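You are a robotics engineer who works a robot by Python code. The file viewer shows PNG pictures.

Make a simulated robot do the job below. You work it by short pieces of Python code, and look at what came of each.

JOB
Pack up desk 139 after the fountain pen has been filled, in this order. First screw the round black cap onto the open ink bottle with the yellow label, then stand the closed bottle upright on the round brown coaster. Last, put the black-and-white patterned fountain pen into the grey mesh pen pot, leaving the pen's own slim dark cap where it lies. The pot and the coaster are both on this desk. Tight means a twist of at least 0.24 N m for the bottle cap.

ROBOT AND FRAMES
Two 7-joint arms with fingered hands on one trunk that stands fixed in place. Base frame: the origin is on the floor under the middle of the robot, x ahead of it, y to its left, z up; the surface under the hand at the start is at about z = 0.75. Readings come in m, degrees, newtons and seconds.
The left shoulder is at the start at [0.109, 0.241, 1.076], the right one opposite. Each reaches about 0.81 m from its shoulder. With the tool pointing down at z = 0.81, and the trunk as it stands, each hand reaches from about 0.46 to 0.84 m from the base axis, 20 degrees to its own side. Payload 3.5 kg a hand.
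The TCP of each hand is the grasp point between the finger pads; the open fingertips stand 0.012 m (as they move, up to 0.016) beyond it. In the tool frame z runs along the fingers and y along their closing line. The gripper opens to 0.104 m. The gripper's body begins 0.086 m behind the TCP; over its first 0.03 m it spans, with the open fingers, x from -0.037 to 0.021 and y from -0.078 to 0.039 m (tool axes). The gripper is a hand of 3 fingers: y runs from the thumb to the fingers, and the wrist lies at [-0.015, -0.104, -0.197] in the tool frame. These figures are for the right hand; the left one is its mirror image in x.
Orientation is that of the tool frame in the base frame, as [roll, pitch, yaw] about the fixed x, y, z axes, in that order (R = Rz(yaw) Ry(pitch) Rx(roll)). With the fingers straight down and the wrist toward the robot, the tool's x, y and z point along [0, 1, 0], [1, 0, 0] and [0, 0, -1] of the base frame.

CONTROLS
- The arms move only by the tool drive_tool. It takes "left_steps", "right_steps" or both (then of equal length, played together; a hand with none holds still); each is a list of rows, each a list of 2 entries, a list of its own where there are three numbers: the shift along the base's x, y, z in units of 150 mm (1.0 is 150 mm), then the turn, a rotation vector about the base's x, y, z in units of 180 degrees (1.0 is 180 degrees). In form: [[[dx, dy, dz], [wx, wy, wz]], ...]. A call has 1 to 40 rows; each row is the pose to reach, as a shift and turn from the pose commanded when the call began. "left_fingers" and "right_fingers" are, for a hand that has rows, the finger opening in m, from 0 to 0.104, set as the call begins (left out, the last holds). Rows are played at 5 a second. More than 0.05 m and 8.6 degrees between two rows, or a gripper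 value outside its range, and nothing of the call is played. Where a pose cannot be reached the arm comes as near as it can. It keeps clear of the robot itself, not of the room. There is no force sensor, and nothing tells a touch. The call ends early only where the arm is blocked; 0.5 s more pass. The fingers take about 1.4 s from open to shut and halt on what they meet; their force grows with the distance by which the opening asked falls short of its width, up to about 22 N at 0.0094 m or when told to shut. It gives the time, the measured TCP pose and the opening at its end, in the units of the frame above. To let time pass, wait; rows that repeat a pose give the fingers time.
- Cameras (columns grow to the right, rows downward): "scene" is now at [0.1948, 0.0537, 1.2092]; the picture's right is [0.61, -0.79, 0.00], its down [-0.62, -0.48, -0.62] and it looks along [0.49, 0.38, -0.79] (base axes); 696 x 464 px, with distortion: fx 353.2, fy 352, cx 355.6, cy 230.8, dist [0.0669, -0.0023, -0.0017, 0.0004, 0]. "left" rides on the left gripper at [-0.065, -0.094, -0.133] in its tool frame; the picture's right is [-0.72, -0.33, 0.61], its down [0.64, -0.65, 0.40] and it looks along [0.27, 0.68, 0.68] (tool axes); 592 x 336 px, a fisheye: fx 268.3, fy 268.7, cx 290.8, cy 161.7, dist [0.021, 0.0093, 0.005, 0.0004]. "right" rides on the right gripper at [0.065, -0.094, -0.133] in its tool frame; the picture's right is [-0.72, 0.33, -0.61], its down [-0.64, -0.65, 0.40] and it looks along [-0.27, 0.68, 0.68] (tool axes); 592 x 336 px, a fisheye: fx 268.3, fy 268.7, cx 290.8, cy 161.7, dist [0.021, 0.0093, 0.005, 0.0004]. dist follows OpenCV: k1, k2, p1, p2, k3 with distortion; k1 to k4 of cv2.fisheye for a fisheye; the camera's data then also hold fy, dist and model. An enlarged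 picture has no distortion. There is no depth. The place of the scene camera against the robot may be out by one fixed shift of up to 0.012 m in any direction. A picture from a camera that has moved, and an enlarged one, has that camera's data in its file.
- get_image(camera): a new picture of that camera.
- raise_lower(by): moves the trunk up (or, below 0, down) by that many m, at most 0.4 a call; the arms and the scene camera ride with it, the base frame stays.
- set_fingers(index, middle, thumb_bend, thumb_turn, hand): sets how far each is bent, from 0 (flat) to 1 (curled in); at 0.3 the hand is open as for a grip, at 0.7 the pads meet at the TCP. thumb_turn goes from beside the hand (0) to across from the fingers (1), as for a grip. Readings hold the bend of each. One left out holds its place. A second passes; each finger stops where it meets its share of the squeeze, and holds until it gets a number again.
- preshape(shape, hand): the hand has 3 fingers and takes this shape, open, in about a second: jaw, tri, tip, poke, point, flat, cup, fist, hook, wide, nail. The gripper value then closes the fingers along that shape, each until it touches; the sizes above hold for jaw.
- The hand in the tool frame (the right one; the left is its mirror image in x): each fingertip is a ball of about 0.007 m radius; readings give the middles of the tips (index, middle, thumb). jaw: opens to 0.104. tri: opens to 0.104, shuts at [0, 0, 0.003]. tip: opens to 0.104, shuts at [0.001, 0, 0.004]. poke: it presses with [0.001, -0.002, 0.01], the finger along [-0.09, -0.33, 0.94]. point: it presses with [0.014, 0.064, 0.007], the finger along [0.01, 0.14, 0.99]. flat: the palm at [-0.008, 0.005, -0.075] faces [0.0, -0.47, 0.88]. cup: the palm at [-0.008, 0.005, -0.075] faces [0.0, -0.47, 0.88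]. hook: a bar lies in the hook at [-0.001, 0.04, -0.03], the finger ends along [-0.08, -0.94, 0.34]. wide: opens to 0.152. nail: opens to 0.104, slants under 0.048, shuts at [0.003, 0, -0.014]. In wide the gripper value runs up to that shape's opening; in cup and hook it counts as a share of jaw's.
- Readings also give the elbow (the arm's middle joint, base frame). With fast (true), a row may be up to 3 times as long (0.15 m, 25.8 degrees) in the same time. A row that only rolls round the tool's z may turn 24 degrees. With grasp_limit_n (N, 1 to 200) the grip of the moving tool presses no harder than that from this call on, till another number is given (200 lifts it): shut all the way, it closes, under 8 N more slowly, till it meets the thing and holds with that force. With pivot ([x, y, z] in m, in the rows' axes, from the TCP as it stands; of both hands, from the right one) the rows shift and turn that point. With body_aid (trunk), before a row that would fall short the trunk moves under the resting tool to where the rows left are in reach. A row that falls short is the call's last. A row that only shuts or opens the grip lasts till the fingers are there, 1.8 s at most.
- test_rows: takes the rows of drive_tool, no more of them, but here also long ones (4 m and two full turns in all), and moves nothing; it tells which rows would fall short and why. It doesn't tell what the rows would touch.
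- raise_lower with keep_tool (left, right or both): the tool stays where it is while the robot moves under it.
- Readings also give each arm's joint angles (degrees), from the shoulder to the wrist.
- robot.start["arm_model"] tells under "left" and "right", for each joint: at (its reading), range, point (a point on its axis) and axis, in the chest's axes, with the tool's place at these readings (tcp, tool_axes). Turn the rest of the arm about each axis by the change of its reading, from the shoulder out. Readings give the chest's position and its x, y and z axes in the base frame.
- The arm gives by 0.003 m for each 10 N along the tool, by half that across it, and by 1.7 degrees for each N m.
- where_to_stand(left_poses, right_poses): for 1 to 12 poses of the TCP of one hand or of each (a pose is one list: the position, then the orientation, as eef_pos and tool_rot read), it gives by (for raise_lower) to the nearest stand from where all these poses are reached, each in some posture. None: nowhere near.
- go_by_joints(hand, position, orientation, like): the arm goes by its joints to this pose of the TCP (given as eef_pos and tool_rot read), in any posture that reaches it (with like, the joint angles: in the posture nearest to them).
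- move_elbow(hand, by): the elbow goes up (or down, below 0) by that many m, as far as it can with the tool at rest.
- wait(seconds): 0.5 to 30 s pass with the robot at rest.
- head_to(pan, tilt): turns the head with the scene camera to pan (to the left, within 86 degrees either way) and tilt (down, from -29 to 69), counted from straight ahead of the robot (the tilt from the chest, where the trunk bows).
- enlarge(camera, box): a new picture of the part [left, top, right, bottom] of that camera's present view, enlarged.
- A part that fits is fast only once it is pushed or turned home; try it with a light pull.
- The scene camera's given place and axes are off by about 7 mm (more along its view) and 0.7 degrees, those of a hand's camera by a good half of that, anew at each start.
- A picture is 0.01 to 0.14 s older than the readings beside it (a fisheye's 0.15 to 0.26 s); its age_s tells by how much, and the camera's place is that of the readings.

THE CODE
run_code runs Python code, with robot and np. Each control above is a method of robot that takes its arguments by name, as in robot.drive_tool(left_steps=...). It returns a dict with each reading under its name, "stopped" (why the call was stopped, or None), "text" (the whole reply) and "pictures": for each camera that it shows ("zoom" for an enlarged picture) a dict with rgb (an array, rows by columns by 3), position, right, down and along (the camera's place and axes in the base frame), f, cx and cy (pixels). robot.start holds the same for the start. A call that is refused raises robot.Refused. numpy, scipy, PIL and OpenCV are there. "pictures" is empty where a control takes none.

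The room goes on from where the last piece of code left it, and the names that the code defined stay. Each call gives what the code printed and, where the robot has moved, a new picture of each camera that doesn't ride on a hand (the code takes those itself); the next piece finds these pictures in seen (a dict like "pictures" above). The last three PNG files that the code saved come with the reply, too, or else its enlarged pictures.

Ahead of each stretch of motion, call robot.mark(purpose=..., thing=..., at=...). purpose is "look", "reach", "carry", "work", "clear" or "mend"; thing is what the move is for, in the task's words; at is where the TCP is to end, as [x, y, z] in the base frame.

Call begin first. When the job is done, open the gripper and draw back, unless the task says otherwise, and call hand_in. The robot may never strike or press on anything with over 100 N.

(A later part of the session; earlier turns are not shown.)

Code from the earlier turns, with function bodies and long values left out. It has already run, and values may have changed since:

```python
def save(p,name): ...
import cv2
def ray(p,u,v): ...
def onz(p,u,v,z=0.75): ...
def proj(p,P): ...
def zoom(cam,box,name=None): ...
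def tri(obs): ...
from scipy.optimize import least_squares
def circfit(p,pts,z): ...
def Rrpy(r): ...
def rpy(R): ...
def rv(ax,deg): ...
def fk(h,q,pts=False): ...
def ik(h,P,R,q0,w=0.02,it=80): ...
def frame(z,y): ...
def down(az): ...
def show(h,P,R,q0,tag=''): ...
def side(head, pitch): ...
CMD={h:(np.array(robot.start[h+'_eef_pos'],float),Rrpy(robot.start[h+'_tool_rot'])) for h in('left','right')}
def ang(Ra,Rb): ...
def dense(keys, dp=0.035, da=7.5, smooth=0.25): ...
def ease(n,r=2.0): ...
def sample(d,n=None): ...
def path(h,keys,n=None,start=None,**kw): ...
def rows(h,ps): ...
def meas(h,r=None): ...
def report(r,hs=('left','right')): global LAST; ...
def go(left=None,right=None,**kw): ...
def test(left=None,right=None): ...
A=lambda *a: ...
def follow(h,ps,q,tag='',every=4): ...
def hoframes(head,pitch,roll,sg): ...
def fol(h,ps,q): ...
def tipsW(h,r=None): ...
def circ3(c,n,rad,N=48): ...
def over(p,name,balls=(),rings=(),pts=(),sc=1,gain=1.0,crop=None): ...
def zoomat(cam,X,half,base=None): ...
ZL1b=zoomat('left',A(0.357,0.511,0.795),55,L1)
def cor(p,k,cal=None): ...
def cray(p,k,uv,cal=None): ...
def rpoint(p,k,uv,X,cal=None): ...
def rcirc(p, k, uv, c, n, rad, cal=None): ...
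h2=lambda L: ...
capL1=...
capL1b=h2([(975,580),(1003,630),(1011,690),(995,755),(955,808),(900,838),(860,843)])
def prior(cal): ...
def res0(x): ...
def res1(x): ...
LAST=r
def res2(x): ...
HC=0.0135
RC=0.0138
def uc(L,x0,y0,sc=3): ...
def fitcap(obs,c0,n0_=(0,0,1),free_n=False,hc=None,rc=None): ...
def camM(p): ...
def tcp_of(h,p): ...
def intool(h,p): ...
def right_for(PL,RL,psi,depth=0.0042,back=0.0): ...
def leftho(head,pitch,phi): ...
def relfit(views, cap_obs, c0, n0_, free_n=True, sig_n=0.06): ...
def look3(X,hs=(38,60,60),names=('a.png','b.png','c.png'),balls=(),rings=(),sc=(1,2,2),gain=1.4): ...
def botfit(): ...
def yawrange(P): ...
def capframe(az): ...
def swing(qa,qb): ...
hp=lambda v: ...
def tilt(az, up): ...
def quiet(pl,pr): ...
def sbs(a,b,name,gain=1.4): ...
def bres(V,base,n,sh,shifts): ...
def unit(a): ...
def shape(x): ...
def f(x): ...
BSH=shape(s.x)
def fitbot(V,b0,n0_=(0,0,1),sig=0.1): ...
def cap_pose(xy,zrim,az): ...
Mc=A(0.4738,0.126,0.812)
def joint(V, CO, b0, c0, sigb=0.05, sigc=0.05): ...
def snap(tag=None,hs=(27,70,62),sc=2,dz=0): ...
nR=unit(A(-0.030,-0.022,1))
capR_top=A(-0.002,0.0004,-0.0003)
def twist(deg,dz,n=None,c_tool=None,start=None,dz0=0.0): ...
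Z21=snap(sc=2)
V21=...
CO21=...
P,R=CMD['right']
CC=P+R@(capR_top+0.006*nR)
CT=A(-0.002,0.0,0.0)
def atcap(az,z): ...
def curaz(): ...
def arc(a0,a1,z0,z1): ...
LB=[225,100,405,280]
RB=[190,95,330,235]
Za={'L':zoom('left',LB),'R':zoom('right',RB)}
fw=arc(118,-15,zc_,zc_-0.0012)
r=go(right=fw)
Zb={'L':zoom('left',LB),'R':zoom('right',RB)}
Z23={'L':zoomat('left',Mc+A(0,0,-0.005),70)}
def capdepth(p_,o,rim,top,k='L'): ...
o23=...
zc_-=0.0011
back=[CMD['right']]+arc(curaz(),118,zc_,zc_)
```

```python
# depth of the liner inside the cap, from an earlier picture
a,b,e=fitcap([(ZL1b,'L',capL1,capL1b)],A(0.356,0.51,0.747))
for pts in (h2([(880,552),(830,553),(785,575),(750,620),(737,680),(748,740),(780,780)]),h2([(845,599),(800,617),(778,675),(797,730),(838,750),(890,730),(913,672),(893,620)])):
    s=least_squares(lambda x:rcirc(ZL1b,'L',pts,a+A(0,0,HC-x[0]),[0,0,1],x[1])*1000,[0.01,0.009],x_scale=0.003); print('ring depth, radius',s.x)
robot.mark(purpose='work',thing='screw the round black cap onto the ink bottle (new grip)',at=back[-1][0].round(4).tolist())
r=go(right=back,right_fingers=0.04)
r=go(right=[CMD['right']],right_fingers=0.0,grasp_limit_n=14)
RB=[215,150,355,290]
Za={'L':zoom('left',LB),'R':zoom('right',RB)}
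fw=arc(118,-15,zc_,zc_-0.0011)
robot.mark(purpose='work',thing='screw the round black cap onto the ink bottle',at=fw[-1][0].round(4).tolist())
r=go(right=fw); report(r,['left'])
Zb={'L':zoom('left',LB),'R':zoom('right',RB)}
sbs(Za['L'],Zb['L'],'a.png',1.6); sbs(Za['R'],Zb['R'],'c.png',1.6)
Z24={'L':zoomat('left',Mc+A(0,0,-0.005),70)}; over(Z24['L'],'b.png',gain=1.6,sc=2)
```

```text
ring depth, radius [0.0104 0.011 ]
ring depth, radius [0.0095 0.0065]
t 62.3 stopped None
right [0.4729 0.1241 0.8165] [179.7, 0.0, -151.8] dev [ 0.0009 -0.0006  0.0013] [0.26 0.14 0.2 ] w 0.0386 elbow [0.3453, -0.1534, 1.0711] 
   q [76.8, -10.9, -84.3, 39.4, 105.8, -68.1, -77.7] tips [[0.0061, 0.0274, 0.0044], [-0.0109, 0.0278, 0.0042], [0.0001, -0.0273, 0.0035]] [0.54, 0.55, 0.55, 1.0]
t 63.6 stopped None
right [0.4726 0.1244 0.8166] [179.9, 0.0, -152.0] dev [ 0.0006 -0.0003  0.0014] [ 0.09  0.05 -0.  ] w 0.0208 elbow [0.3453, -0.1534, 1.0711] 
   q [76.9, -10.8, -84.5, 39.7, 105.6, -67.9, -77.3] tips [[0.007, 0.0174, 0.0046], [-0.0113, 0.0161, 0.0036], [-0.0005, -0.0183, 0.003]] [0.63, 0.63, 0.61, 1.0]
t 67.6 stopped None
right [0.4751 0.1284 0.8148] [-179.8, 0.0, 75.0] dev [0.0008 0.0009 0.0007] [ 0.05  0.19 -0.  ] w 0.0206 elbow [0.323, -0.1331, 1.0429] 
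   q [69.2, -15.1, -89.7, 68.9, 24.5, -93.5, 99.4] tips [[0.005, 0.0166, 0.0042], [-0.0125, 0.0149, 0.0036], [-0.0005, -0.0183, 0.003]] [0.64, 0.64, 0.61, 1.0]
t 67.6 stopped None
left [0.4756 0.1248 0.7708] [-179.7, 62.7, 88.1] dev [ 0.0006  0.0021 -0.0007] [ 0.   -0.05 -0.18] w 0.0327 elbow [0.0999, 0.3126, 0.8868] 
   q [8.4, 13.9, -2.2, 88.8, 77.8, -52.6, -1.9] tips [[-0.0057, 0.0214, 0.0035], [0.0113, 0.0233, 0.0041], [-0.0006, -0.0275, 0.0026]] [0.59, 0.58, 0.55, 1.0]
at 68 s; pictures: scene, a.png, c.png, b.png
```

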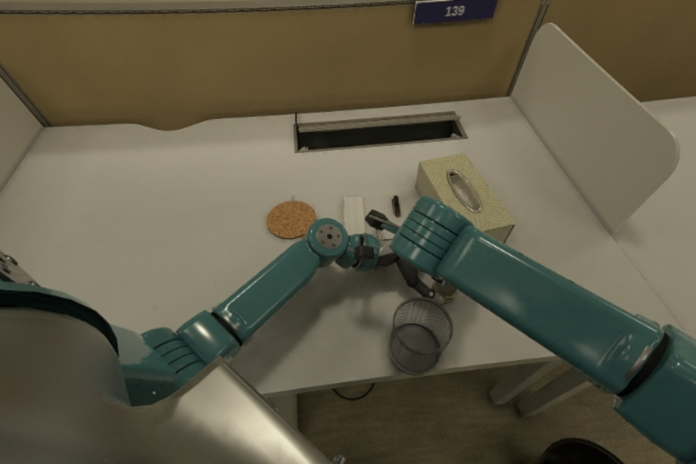

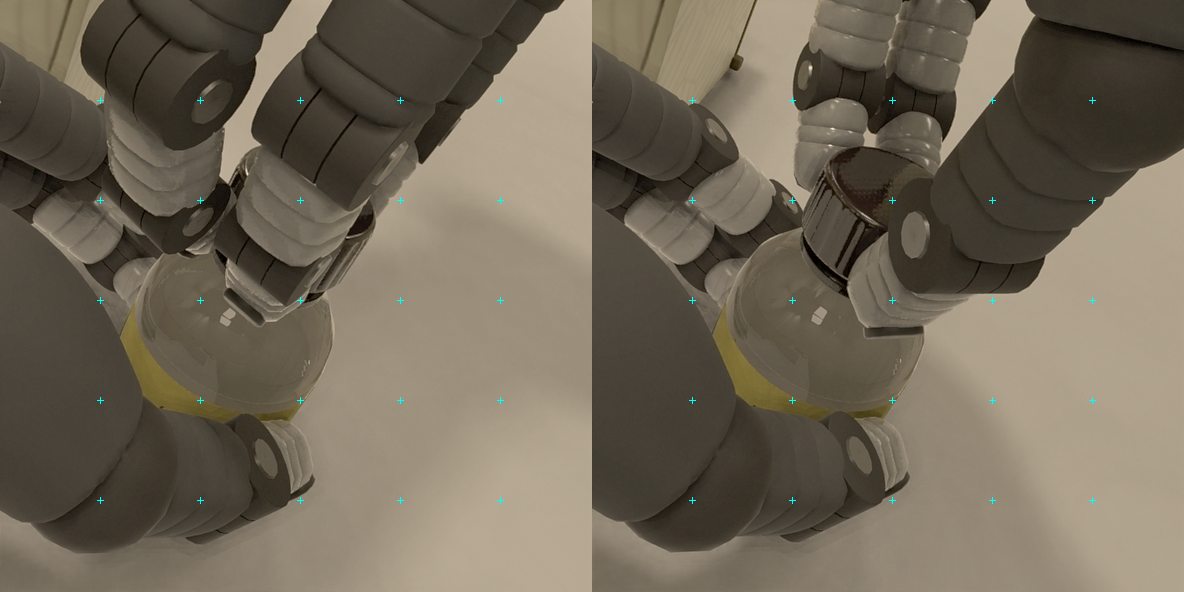

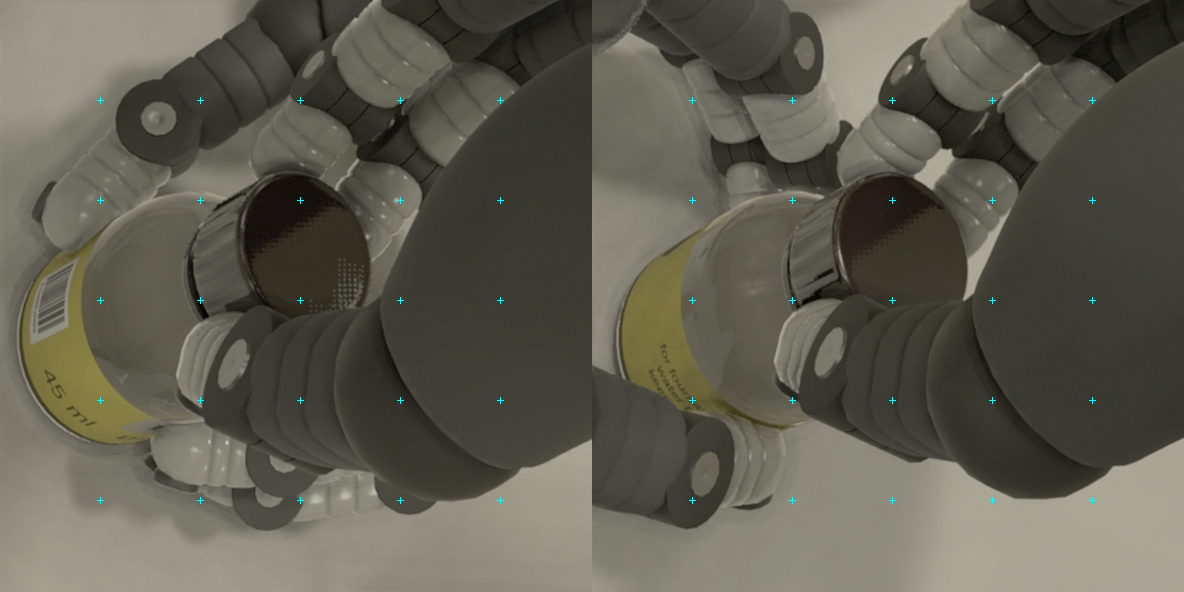

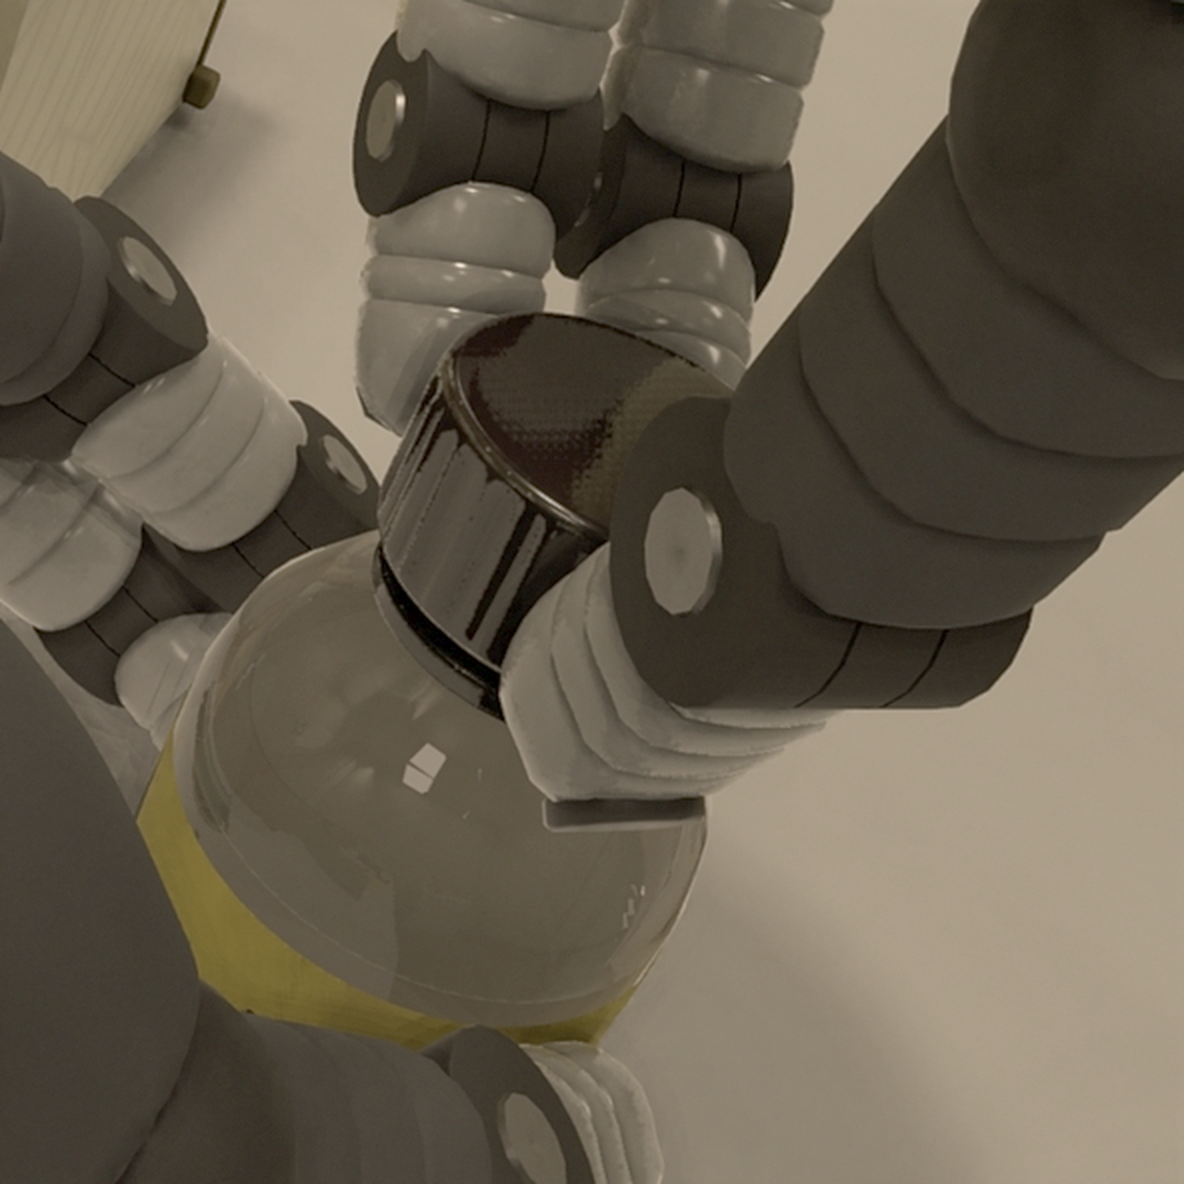

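```python
o24=dict(t=h2([(173,735),(180,798),(210,868),(272,938),(352,987),(432,1018),(512,1028),(572,1016),(624,990)]),c=h2([(374,570),(392,625),(446,682),(497,717)]))
capdepth(Z24['L'],o24,h2([(379,520),(390,568),(432,620),(490,667)]),h2([(480,323),(532,312),(602,323),(682,357),(447,388),(479,455),(547,518),(597,548)]))
zc_-=0.0011
back=[CMD['right']]+arc(curaz(),118,zc_,zc_)
robot.mark(purpose='work',thing='screw the round black cap onto the ink bottle (new grip)',at=back[-1][0].round(4).tolist())
r=go(right=back,right_fingers=0.04)
r=go(left=[CMD['left']],right=[CMD['right']],left_fingers=0.0,right_fingers=0.0,grasp_limit_n=20)
Za={'L':zoom('left',LB),'R':zoom('right',RB)}
fw=arc(118,-15,zc_,zc_-0.0011)
robot.mark(purpose='work',thing='screw the round black cap onto the ink bottle',at=fw[-1][0].round(4).tolist())
r=go(right=fw); report(r,['left'])
Zb={'L':zoom('left',LB),'R':zoom('right',RB)}
sbs(Za['L'],Zb['L'],'a.png',1.6); sbs(Za['R'],Zb['R'],'c.png',1.6)
Z25={'L':zoomat('left',Mc+A(0,0,-0.005),70)}; over(Z25['L'],'b.png',gain=1.6,sc=2)
```

```text
base [0.4754 0.1245 0.7471] tilt [-0.012   0.0098] rim-mouth -0.0090 cost 2.5
t 72.6 stopped None
right [0.4734 0.1253 0.8148] [180.0, -0.2, -151.7] dev [0.0014 0.0006 0.0007] [-0.09  0.18  0.3 ] w 0.0413 elbow [0.3461, -0.1548, 1.074] 
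   q [76.8, -11.4, -84.4, 38.5, 105.7, -68.2, -78.1] tips [[0.0056, 0.0263, 0.0041], [-0.0101, 0.0269, 0.0038], [-0.0007, -0.0278, 0.0029]] [0.55, 0.55, 0.53, 1.0]
t 74.1 stopped None
left [0.4756 0.1244 0.7706] [-179.6, 62.6, 88.3] dev [ 0.0006  0.0017 -0.0009] [ 0.1  -0.   -0.06] w 0.0316 elbow [0.1016, 0.3123, 0.8864] 
   q [8.4, 13.9, -2.2, 89.0, 77.6, -52.5, -1.7] tips [[-0.0074, 0.0198, 0.0033], [0.0113, 0.0233, 0.0041], [-0.001, -0.0266, 0.0029]] [0.6, 0.58, 0.55, 1.0]
right [0.4736 0.1252 0.8148] [-179.8, -0.1, -151.9] dev [0.0016 0.0005 0.0007] [-0.22 -0.01  0.1 ] w 0.0225 elbow [0.3461, -0.1548, 1.074] 
   q [76.8, -11.3, -84.5, 38.7, 105.6, -68.0, -77.7] tips [[0.0051, 0.0158, 0.0036], [-0.0115, 0.0148, 0.0034], [0.0009, -0.0192, 0.001]] [0.63, 0.64, 0.6, 1.0]
t 78.2 stopped None
right [0.4776 0.1282 0.8156] [179.6, -0.3, 74.7] dev [0.0033 0.0007 0.0026] [ 0.19 -0.46 -0.3 ] w 0.0115 elbow [0.3237, -0.1357, 1.0399] 
   q [69.5, -15.4, -90.1, 68.5, 24.3, -93.4, 99.9] tips [[0.0045, 0.0044, 0.002], [-0.011, 0.0126, 0.0025], [0.0077, -0.0022, -0.0023]] [0.71, 0.66, 0.67, 0.99]
t 78.2 stopped None
left [0.4743 0.1223 0.7726] [-180.0, 62.6, 87.6] dev [-0.0007 -0.0004  0.0011] [ 0.1  -0.19 -0.41] w 0.0312 elbow [0.0996, 0.311, 0.8817] 
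   q [8.2, 13.8, -2.4, 89.3, 77.7, -52.5, -2.0] tips [[-0.0065, 0.0187, 0.0041], [0.0104, 0.0226, 0.0036], [0.0001, -0.0271, 0.0027]] [0.61, 0.59, 0.55, 1.0]
at 78 s; pictures: scene, a.png, c.png, b.png
```

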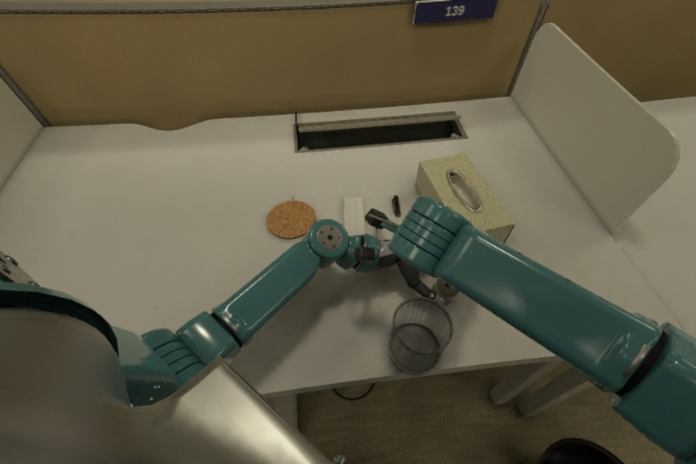

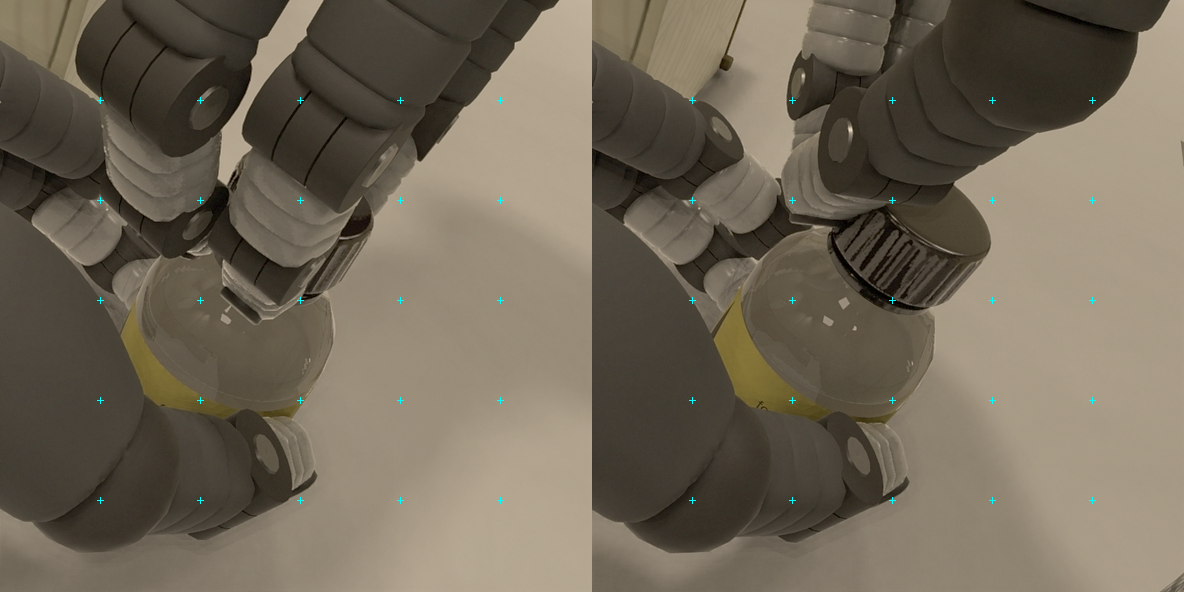

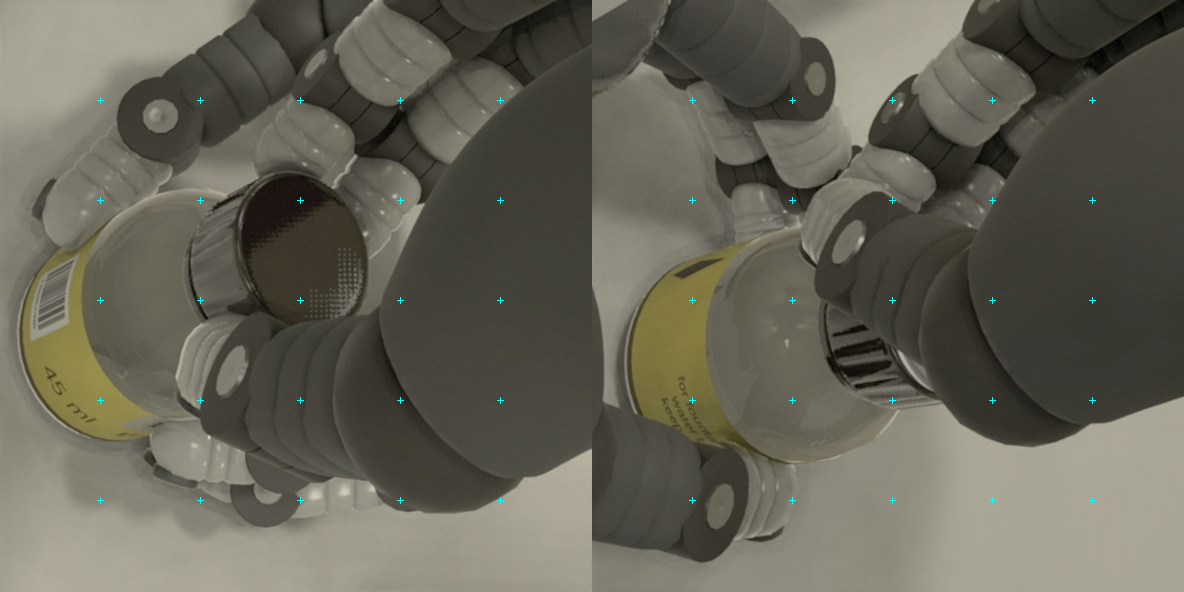

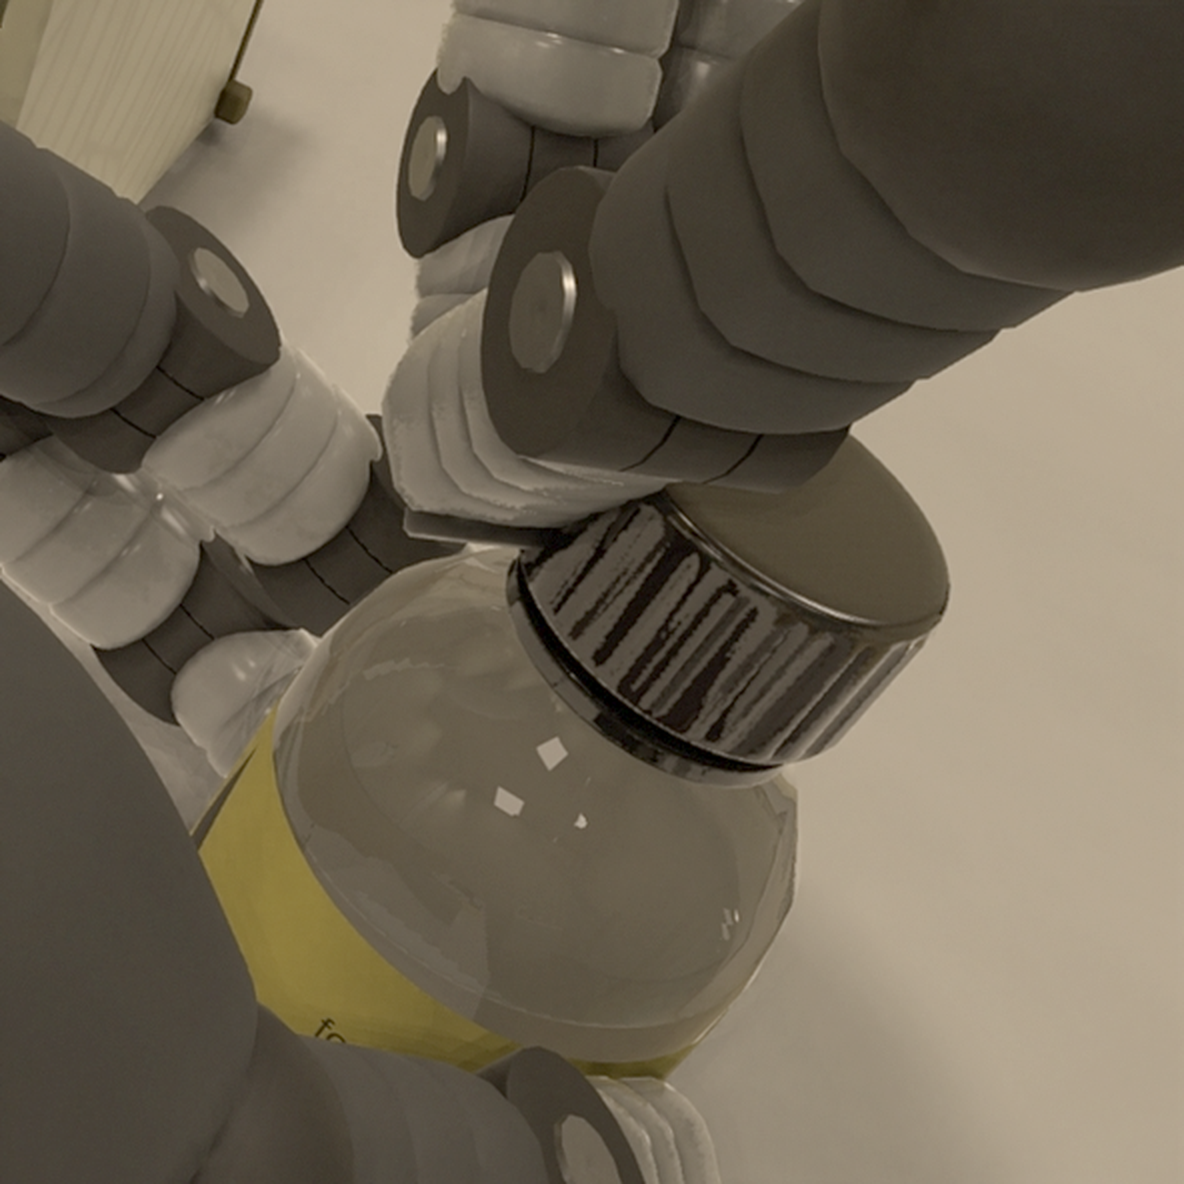

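```python
R25=LAST
o25=dict(t=h2([(273,712),(278,785),(308,865),(365,940),(440,1003),(530,1046),(600,1060),(660,1058)]),c=h2([(507,580),(520,640),(565,700),(635,755),(705,784),(755,782)]))
rim25=h2([(520,565),(540,618),(590,678),(660,730),(730,760),(790,764),(825,750)]); top25=h2([(900,470),(938,535),(949,590),(930,630),(870,640),(800,620),(730,580),(680,532)])
def f(x):
    n=unit(A(x[3],x[4],1)); out=bres([(Z25['L'],'L',o25)],x[:3],n,BSH,[np.zeros(3)])+[[(x[2]-0.748)/0.004]]
    rc_=x[:3]+(BSH['m'][0]+x[5])*n
    out+=[rcirc(Z25['L'],'L',rim25,rc_,n,RC)/0.0003,rcirc(Z25['L'],'L',top25,rc_+(HC-0.0007)*n,n,RC)/0.0003]
    return np.concatenate(out)
s=least_squares(f,[0.475,0.128,0.748,0,-0.2,-0.009],x_scale=0.003); print(s.x,s.cost,np.degrees(np.arctan(np.hypot(*s.x[3:5]))))
Z25['R']=zoomat('right',Mc+A(0,-0.004,-0.02),66); over(Z25['R'],'c.png',gain=1.6,sc=2)
Z25['S']=zoomat('scene',Mc+A(0,0,-0.03),24); over(Z25['S'],'a.png',gain=1.6,sc=1)
```

```text
[ 0.4734  0.1231  0.7504 -0.078  -0.087  -0.0096] 1.9176714386562255 6.666534486938119
at 78 s; pictures: c.png, a.png
```

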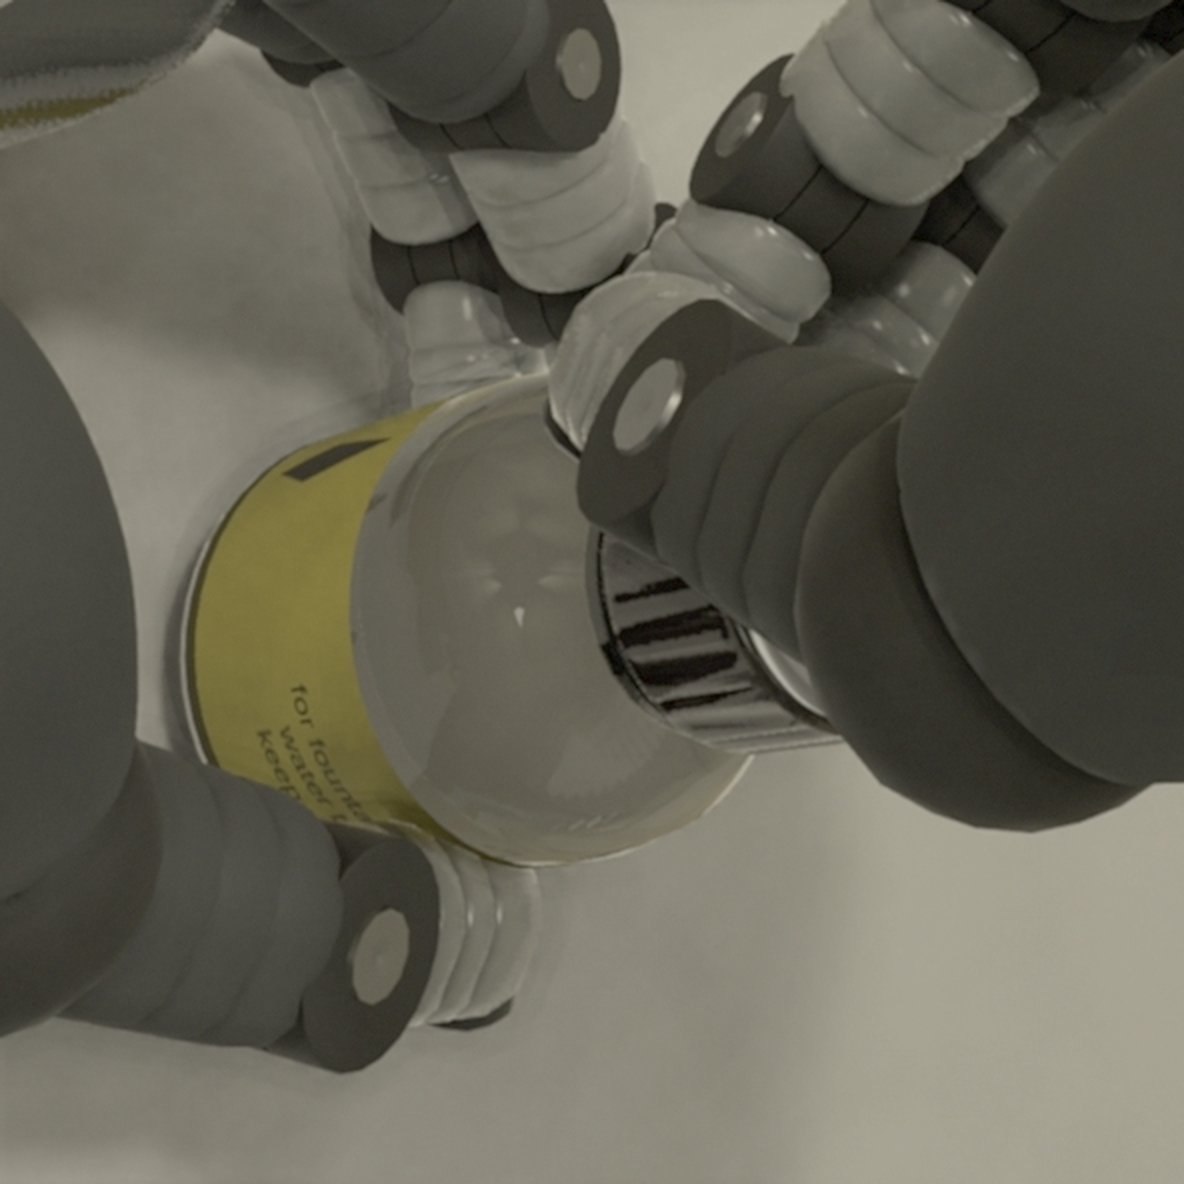

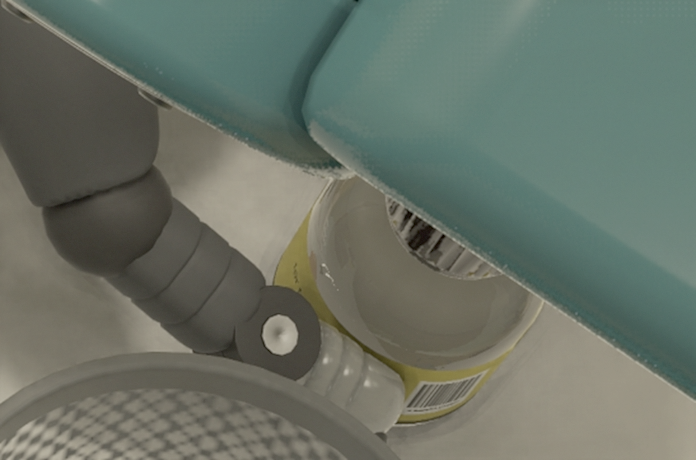

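```python
P,R=CMD['right']
robot.mark(purpose='mend',thing='round black cap (new grip after the fingers slid off)',at=atcap(75,zc_+0.02)[0].round(4).tolist())
pr=[(P+0.003*R[:,0]+A(0,0,0.001),R),(P+0.006*R[:,0]+A(0,0,0.005),R)]
pr+=path('right',[(P+0.005*R[:,0]+A(0,0,0.018),rv([0,0,1],10)@R),atcap(100,zc_+0.018)],start=pr[-1],da=8.2,smooth=0.1)
print(len(pr),quiet(None,pr))
r=go(right=pr,right_fingers=0.044); report(r,['left'])
Z26=snap(sc=1)
```

```text
18 every row is in reach
t 82.2 stopped None
right [0.472  0.1268 0.8342] [179.6, 0.0, -170.0] dev [0.0002 0.0015 0.0021] [ 0.39  0.07 -0.  ] w 0.0433 elbow [0.3557, -0.2092, 1.0758] 
   q [78.0, -1.0, -87.2, 61.1, 97.2, -54.7, -47.3] tips [[0.0061, 0.0288, 0.0042], [-0.0116, 0.0289, 0.0038], [-0.0007, -0.0295, 0.0032]] [0.53, 0.53, 0.53, 1.0]
t 82.2 stopped None
left [0.4758 0.1242 0.7718] [-179.6, 62.8, 88.3] dev [0.0008 0.0015 0.0003] [-0.1   0.   -0.06] w 0.0315 elbow [0.1026, 0.315, 0.8853] 
   q [8.3, 13.9, -2.2, 89.0, 77.6, -52.5, -1.7] tips [[-0.006, 0.0198, 0.0036], [0.0105, 0.0236, 0.0033], [0.0004, -0.0254, 0.0031]] [0.6, 0.58, 0.55, 1.0]
at 82 s; pictures: scene, a.png, b.png, c.png
```

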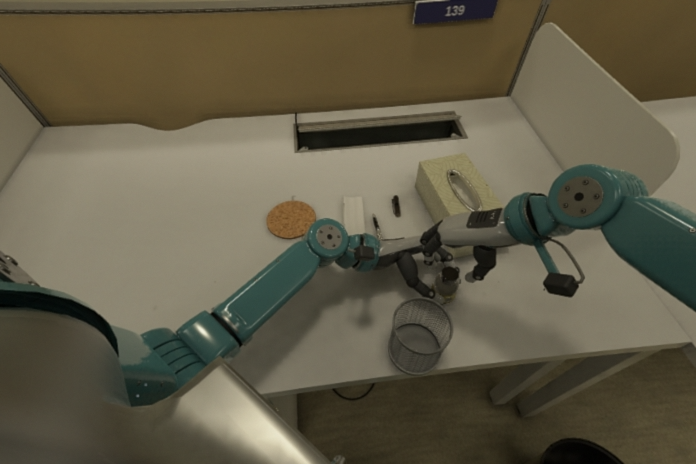

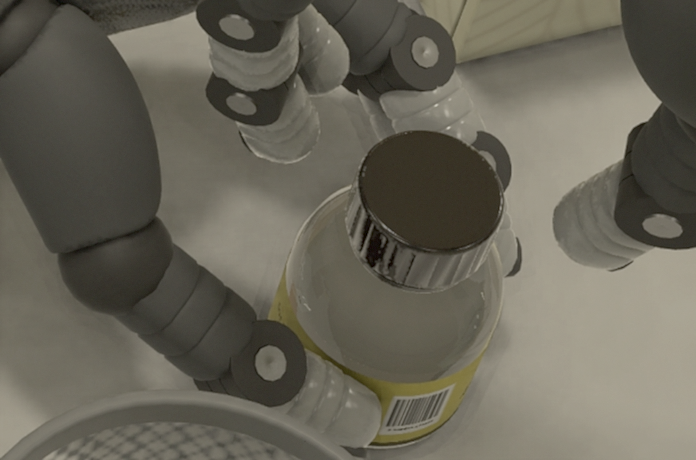

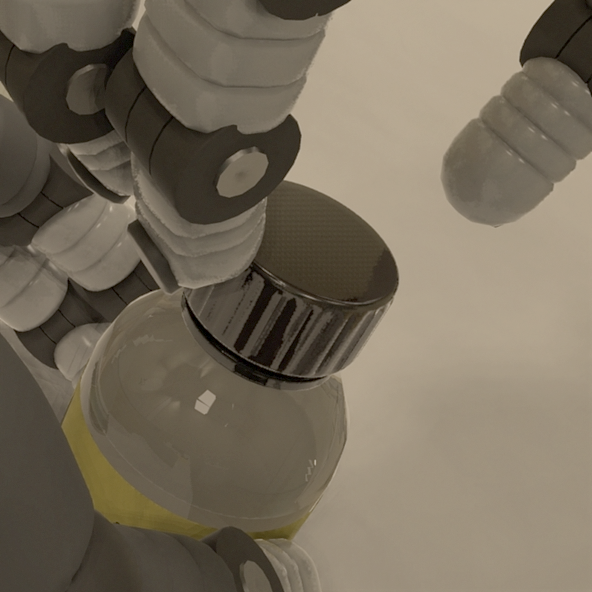

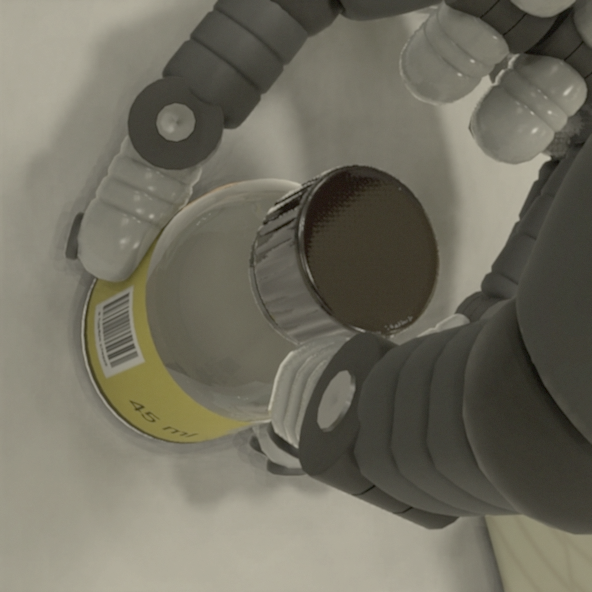

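```python
o26=dict(t=[(80,385),(83,415),(98,449),(130,484),(170,510),(210,526),(250,531),(280,526),(306,512)],c=[(182,305),(192,333),(220,362),(256,383),(292,391),(320,384)])
x26=capdepth(Z26['L'],o26,[(188,305),(208,332),(240,357),(280,374),(315,377),(340,368)],[(290,181),(330,196),(370,225),(395,260),(397,290),(378,307),(340,310),(300,296),(270,276)])
V26=[(Z26['L'],'L',o26),(Z26['R'],'R',dict(t=[(157,237),(146,275),(146,315),(160,358),(187,395),(220,416),(250,423)],b=[(92,285),(86,325),(92,365),(112,405),(145,432),(180,442),(210,440)]))]
CO26=[([(188,305),(208,332),(240,357),(280,374),(315,377),(340,368)],[(290,181),(330,196),(370,225),(395,260),(397,290),(378,307),(340,310),(300,296),(270,276)]),
      ([(268,220),(255,250),(256,285),(270,318),(290,338)],[(325,172),(355,165),(390,176),(420,205),(438,250),(433,295),(410,326),(298,230),(304,275)])]
Bb,Bn,Ct,Cn=joint(V26,CO26,A(0.475,0.125,0.746),A(0.475,0.125,0.817))
Pr,Rr=tcp_of('right',Z26['R']); print('cap top in tool (right cam)',Rr.T@(Ct+0-Pr))
a,b,e=fitcap([(intool('right',Z26['R']),'R',*CO26[1])],A(0,0,0.017),(0,0,1)); print('R only',a,e)
a,b,e=fitcap([(intool('right',Z21['R']),'R',*CO21[1])],A(0,0,0.0),nR); print('R only, gripped in stroke 1',a,e)
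print(CMD['right'][0],CC)
```

```text
base [0.4735 0.1262 0.746 ] tilt [-0.0143  0.0022] rim-mouth -0.0095 cost 4.1
cost 11.7 base [0.4735 0.1267 0.7452] nb [-0.0032  0.0007  1.    ] mouth [0.4732 0.1268 0.8132] 
 cap top [0.4735 0.1265 0.8169] nc [-0.0119  0.0155  0.9998] rim [0.4737 0.1263 0.8034] rim-mouth [ 0.0004 -0.0004 -0.0098] 
 shifts [[-0.0005, -0.0006, 0.0006], [0.0005, 0.0006, -0.0006]]
cap top in tool (right cam) [ 0.0002 -0.0007  0.0155]
R only [-0.0009  0.0002  0.0171] 0.25
R only, gripped in stroke 1 [-0.0008 -0.0001 -0.0016] 0.14
[0.4718 0.1253 0.8321] [0.4737 0.1256 0.8102]
at 82 s; pictures: none, as the robot has not moved
```

```python
CT=A(-0.0013,0,0); zt_=0.812
pr=arc(curaz(),60,CMD['right'][0][2],zt_+0.012)[:-1]; 
n=10; az0=curaz(); z0=CMD['right'][0][2]
pr=[atcap(az0+(35-az0)*s_,z0+(zt_-z0)*s_) for s_ in ease(n,1.5)[0]]
robot.mark(purpose='work',thing='tighten the round black cap',at=pr[-1][0].round(4).tolist())
r=go(right=pr)
Lf=robot.get_image(camera='left')['pictures']['left']; save(Lf,'l.png')
FAR=[420,20,590,190]; CAPB=[275,135,365,225]
F0=zoom('left',FAR); C0=zoom('left',CAPB)
r=go(right=[CMD['right']],right_fingers=0.0,grasp_limit_n=15)
F1=zoom('left',FAR); C1=zoom('left',CAPB); RR1=zoom('right',RB)
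sbs(C0,C1,'a.png',1.7); sbs(F0,F1,'b.png',1.4)
```

```text
t 84.7 stopped None
right [0.4731 0.1265 0.8134] [-179.9, -0.3, 124.9] dev [ 0.0001 -0.0002  0.0014] [ 0.19  0.25 -0.1 ] w 0.0433 elbow [0.3513, -0.2162, 1.0608] 
   q [76.6, 0.9, -96.5, 84.0, 36.3, -60.3, 62.2] tips [[0.0061, 0.0288, 0.0042], [-0.0116, 0.0289, 0.0038], [-0.0007, -0.0295, 0.0032]] [0.53, 0.53, 0.53, 1.0]
t 86.1 stopped None
right [0.4732 0.1266 0.8135] [-179.9, -0.2, 125.1] dev [ 0.0002 -0.0001  0.0015] [0.11 0.2  0.1 ] w 0.0185 elbow [0.3513, -0.2162, 1.0608] 
   q [76.6, 0.9, -96.5, 84.0, 36.3, -60.3, 62.1] tips [[0.0067, 0.0154, 0.0039], [-0.0104, 0.0151, 0.0039], [0.0001, -0.0199, 0.0029]] [0.63, 0.64, 0.61, 1.0]
at 86 s; pictures: scene, l.png, a.png, b.png
```

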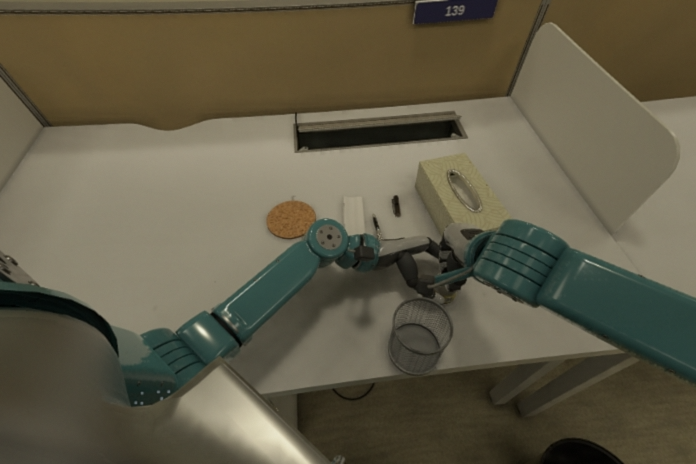

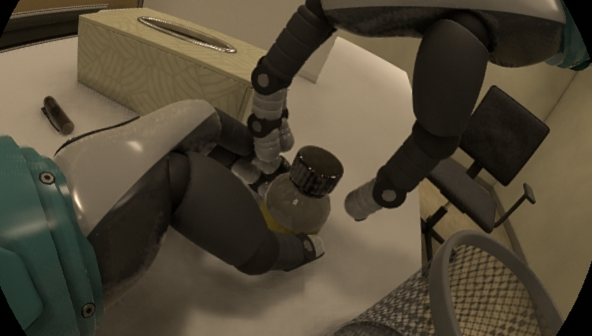

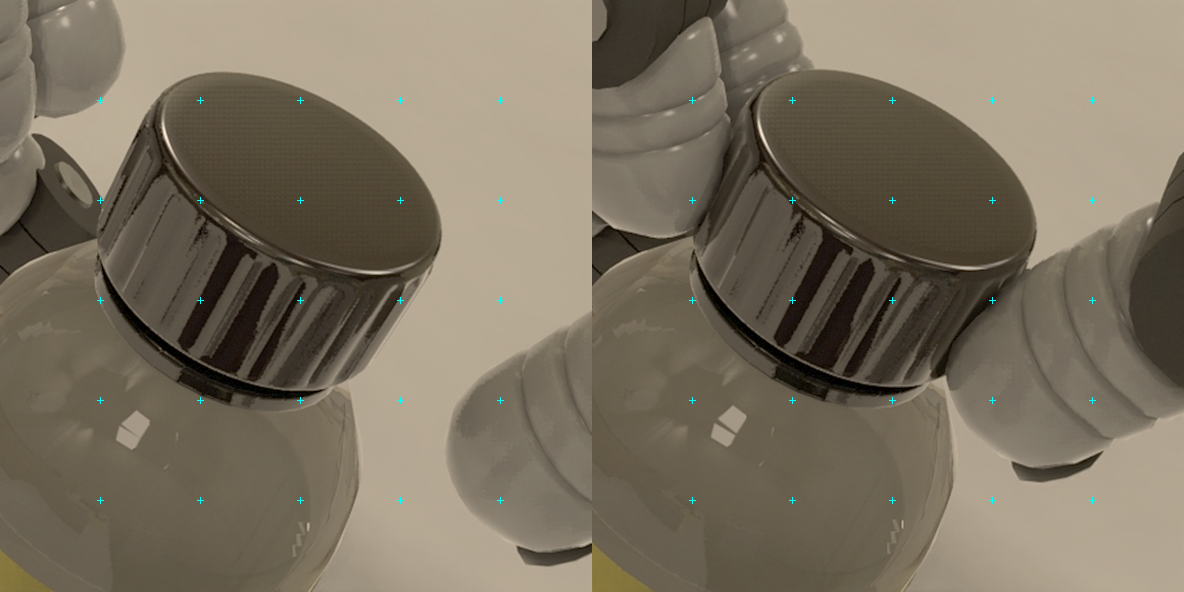

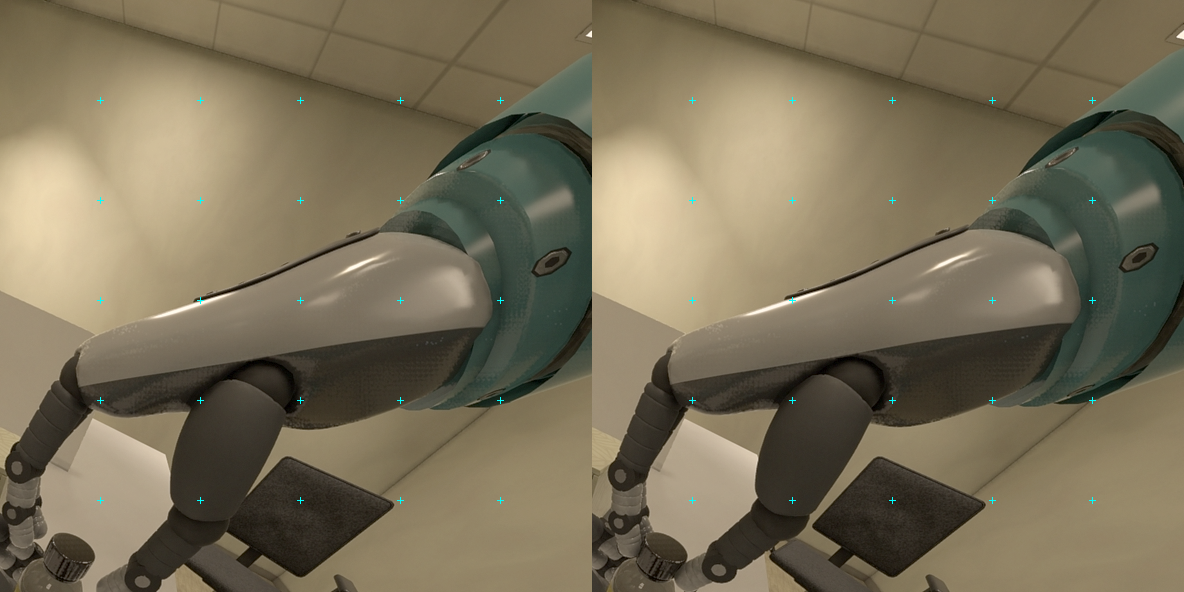

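```python
FAR=[480,110,550,180]
F1=zoom('left',FAR)
def shift(a,b):
    ga=cv2.GaussianBlur(cv2.cvtColor(np.asarray(a['rgb']).astype('uint8'),cv2.COLOR_RGB2GRAY).astype('float32'),(0,0),2); gb=cv2.GaussianBlur(cv2.cvtColor(np.asarray(b['rgb']).astype('uint8'),cv2.COLOR_RGB2GRAY).astype('float32'),(0,0),2)
    W=np.eye(2,3,dtype='float32'); cc,W=cv2.findTransformECC(ga,gb,W,cv2.MOTION_TRANSLATION,(3,100,1e-6),None,1); return W[:,2],cc
def yawgive(a,b):
    d,cc=shift(a,b); H,W=a['rgb'].shape[:2]; u,v=W/2,H/2
    r0=ray(a,u,v)[1]; r1=ray(a,u+d[0],v+d[1])[1]
    return 'px',d.round(1),'hand yaw %.2f'%-np.degrees(np.arctan2(r1[1],r1[0])-np.arctan2(r0[1],r0[0])),'pitch %.2f'%-np.degrees(np.arcsin(r1[2])-np.arcsin(r0[2])),round(cc,3)
def turn(deg,dz,n):
    az=curaz(); z=CMD['right'][0][2]
    return [atcap(az+deg*s_,z+dz*s_) for s_ in ease(n,1.5)[0]]
r=go(right=turn(-12,-0.001,3)); report(r,['left'])
F2=zoom('left',FAR); C2=zoom('left',CAPB); RR2=zoom('right',RB)
print(yawgive(F1,F2)); sbs(F1,F2,'b.png',1.4); sbs(C1,C2,'a.png',1.7); sbs(RR1,RR2,'c.png',1.6)
```

```text
t 87.1 stopped None
right [0.4739 0.1283 0.8136] [179.9, -0.2, 113.3] dev [0.0007 0.0015 0.0026] [ 0.22 -0.01  0.3 ] w 0.0184 elbow [0.3434, -0.2001, 1.053] 
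   q [74.4, -1.9, -95.1, 83.1, 31.0, -69.3, 73.1] tips [[0.0059, 0.0141, 0.004], [-0.0105, 0.0161, 0.0038], [-0.0035, -0.0184, 0.0024]] [0.64, 0.64, 0.62, 1.0]
t 87.1 stopped None
left [0.4755 0.1239 0.7719] [-179.6, 62.7, 88.2] dev [0.0005 0.0012 0.0004] [ 0.   -0.   -0.16] w 0.0309 elbow [0.1026, 0.315, 0.8853] 
   q [8.4, 13.9, -2.3, 88.9, 77.8, -52.6, -1.9] tips [[-0.0063, 0.0208, 0.0038], [0.0115, 0.024, 0.0042], [-0.0013, -0.0264, 0.0029]] [0.59, 0.57, 0.55, 1.0]
('px', array([-3.4, -0.7], dtype=float32), 'hand yaw -0.08', 'pitch 0.03', 0.999)
at 87 s; pictures: scene, b.png, a.png, c.png
```

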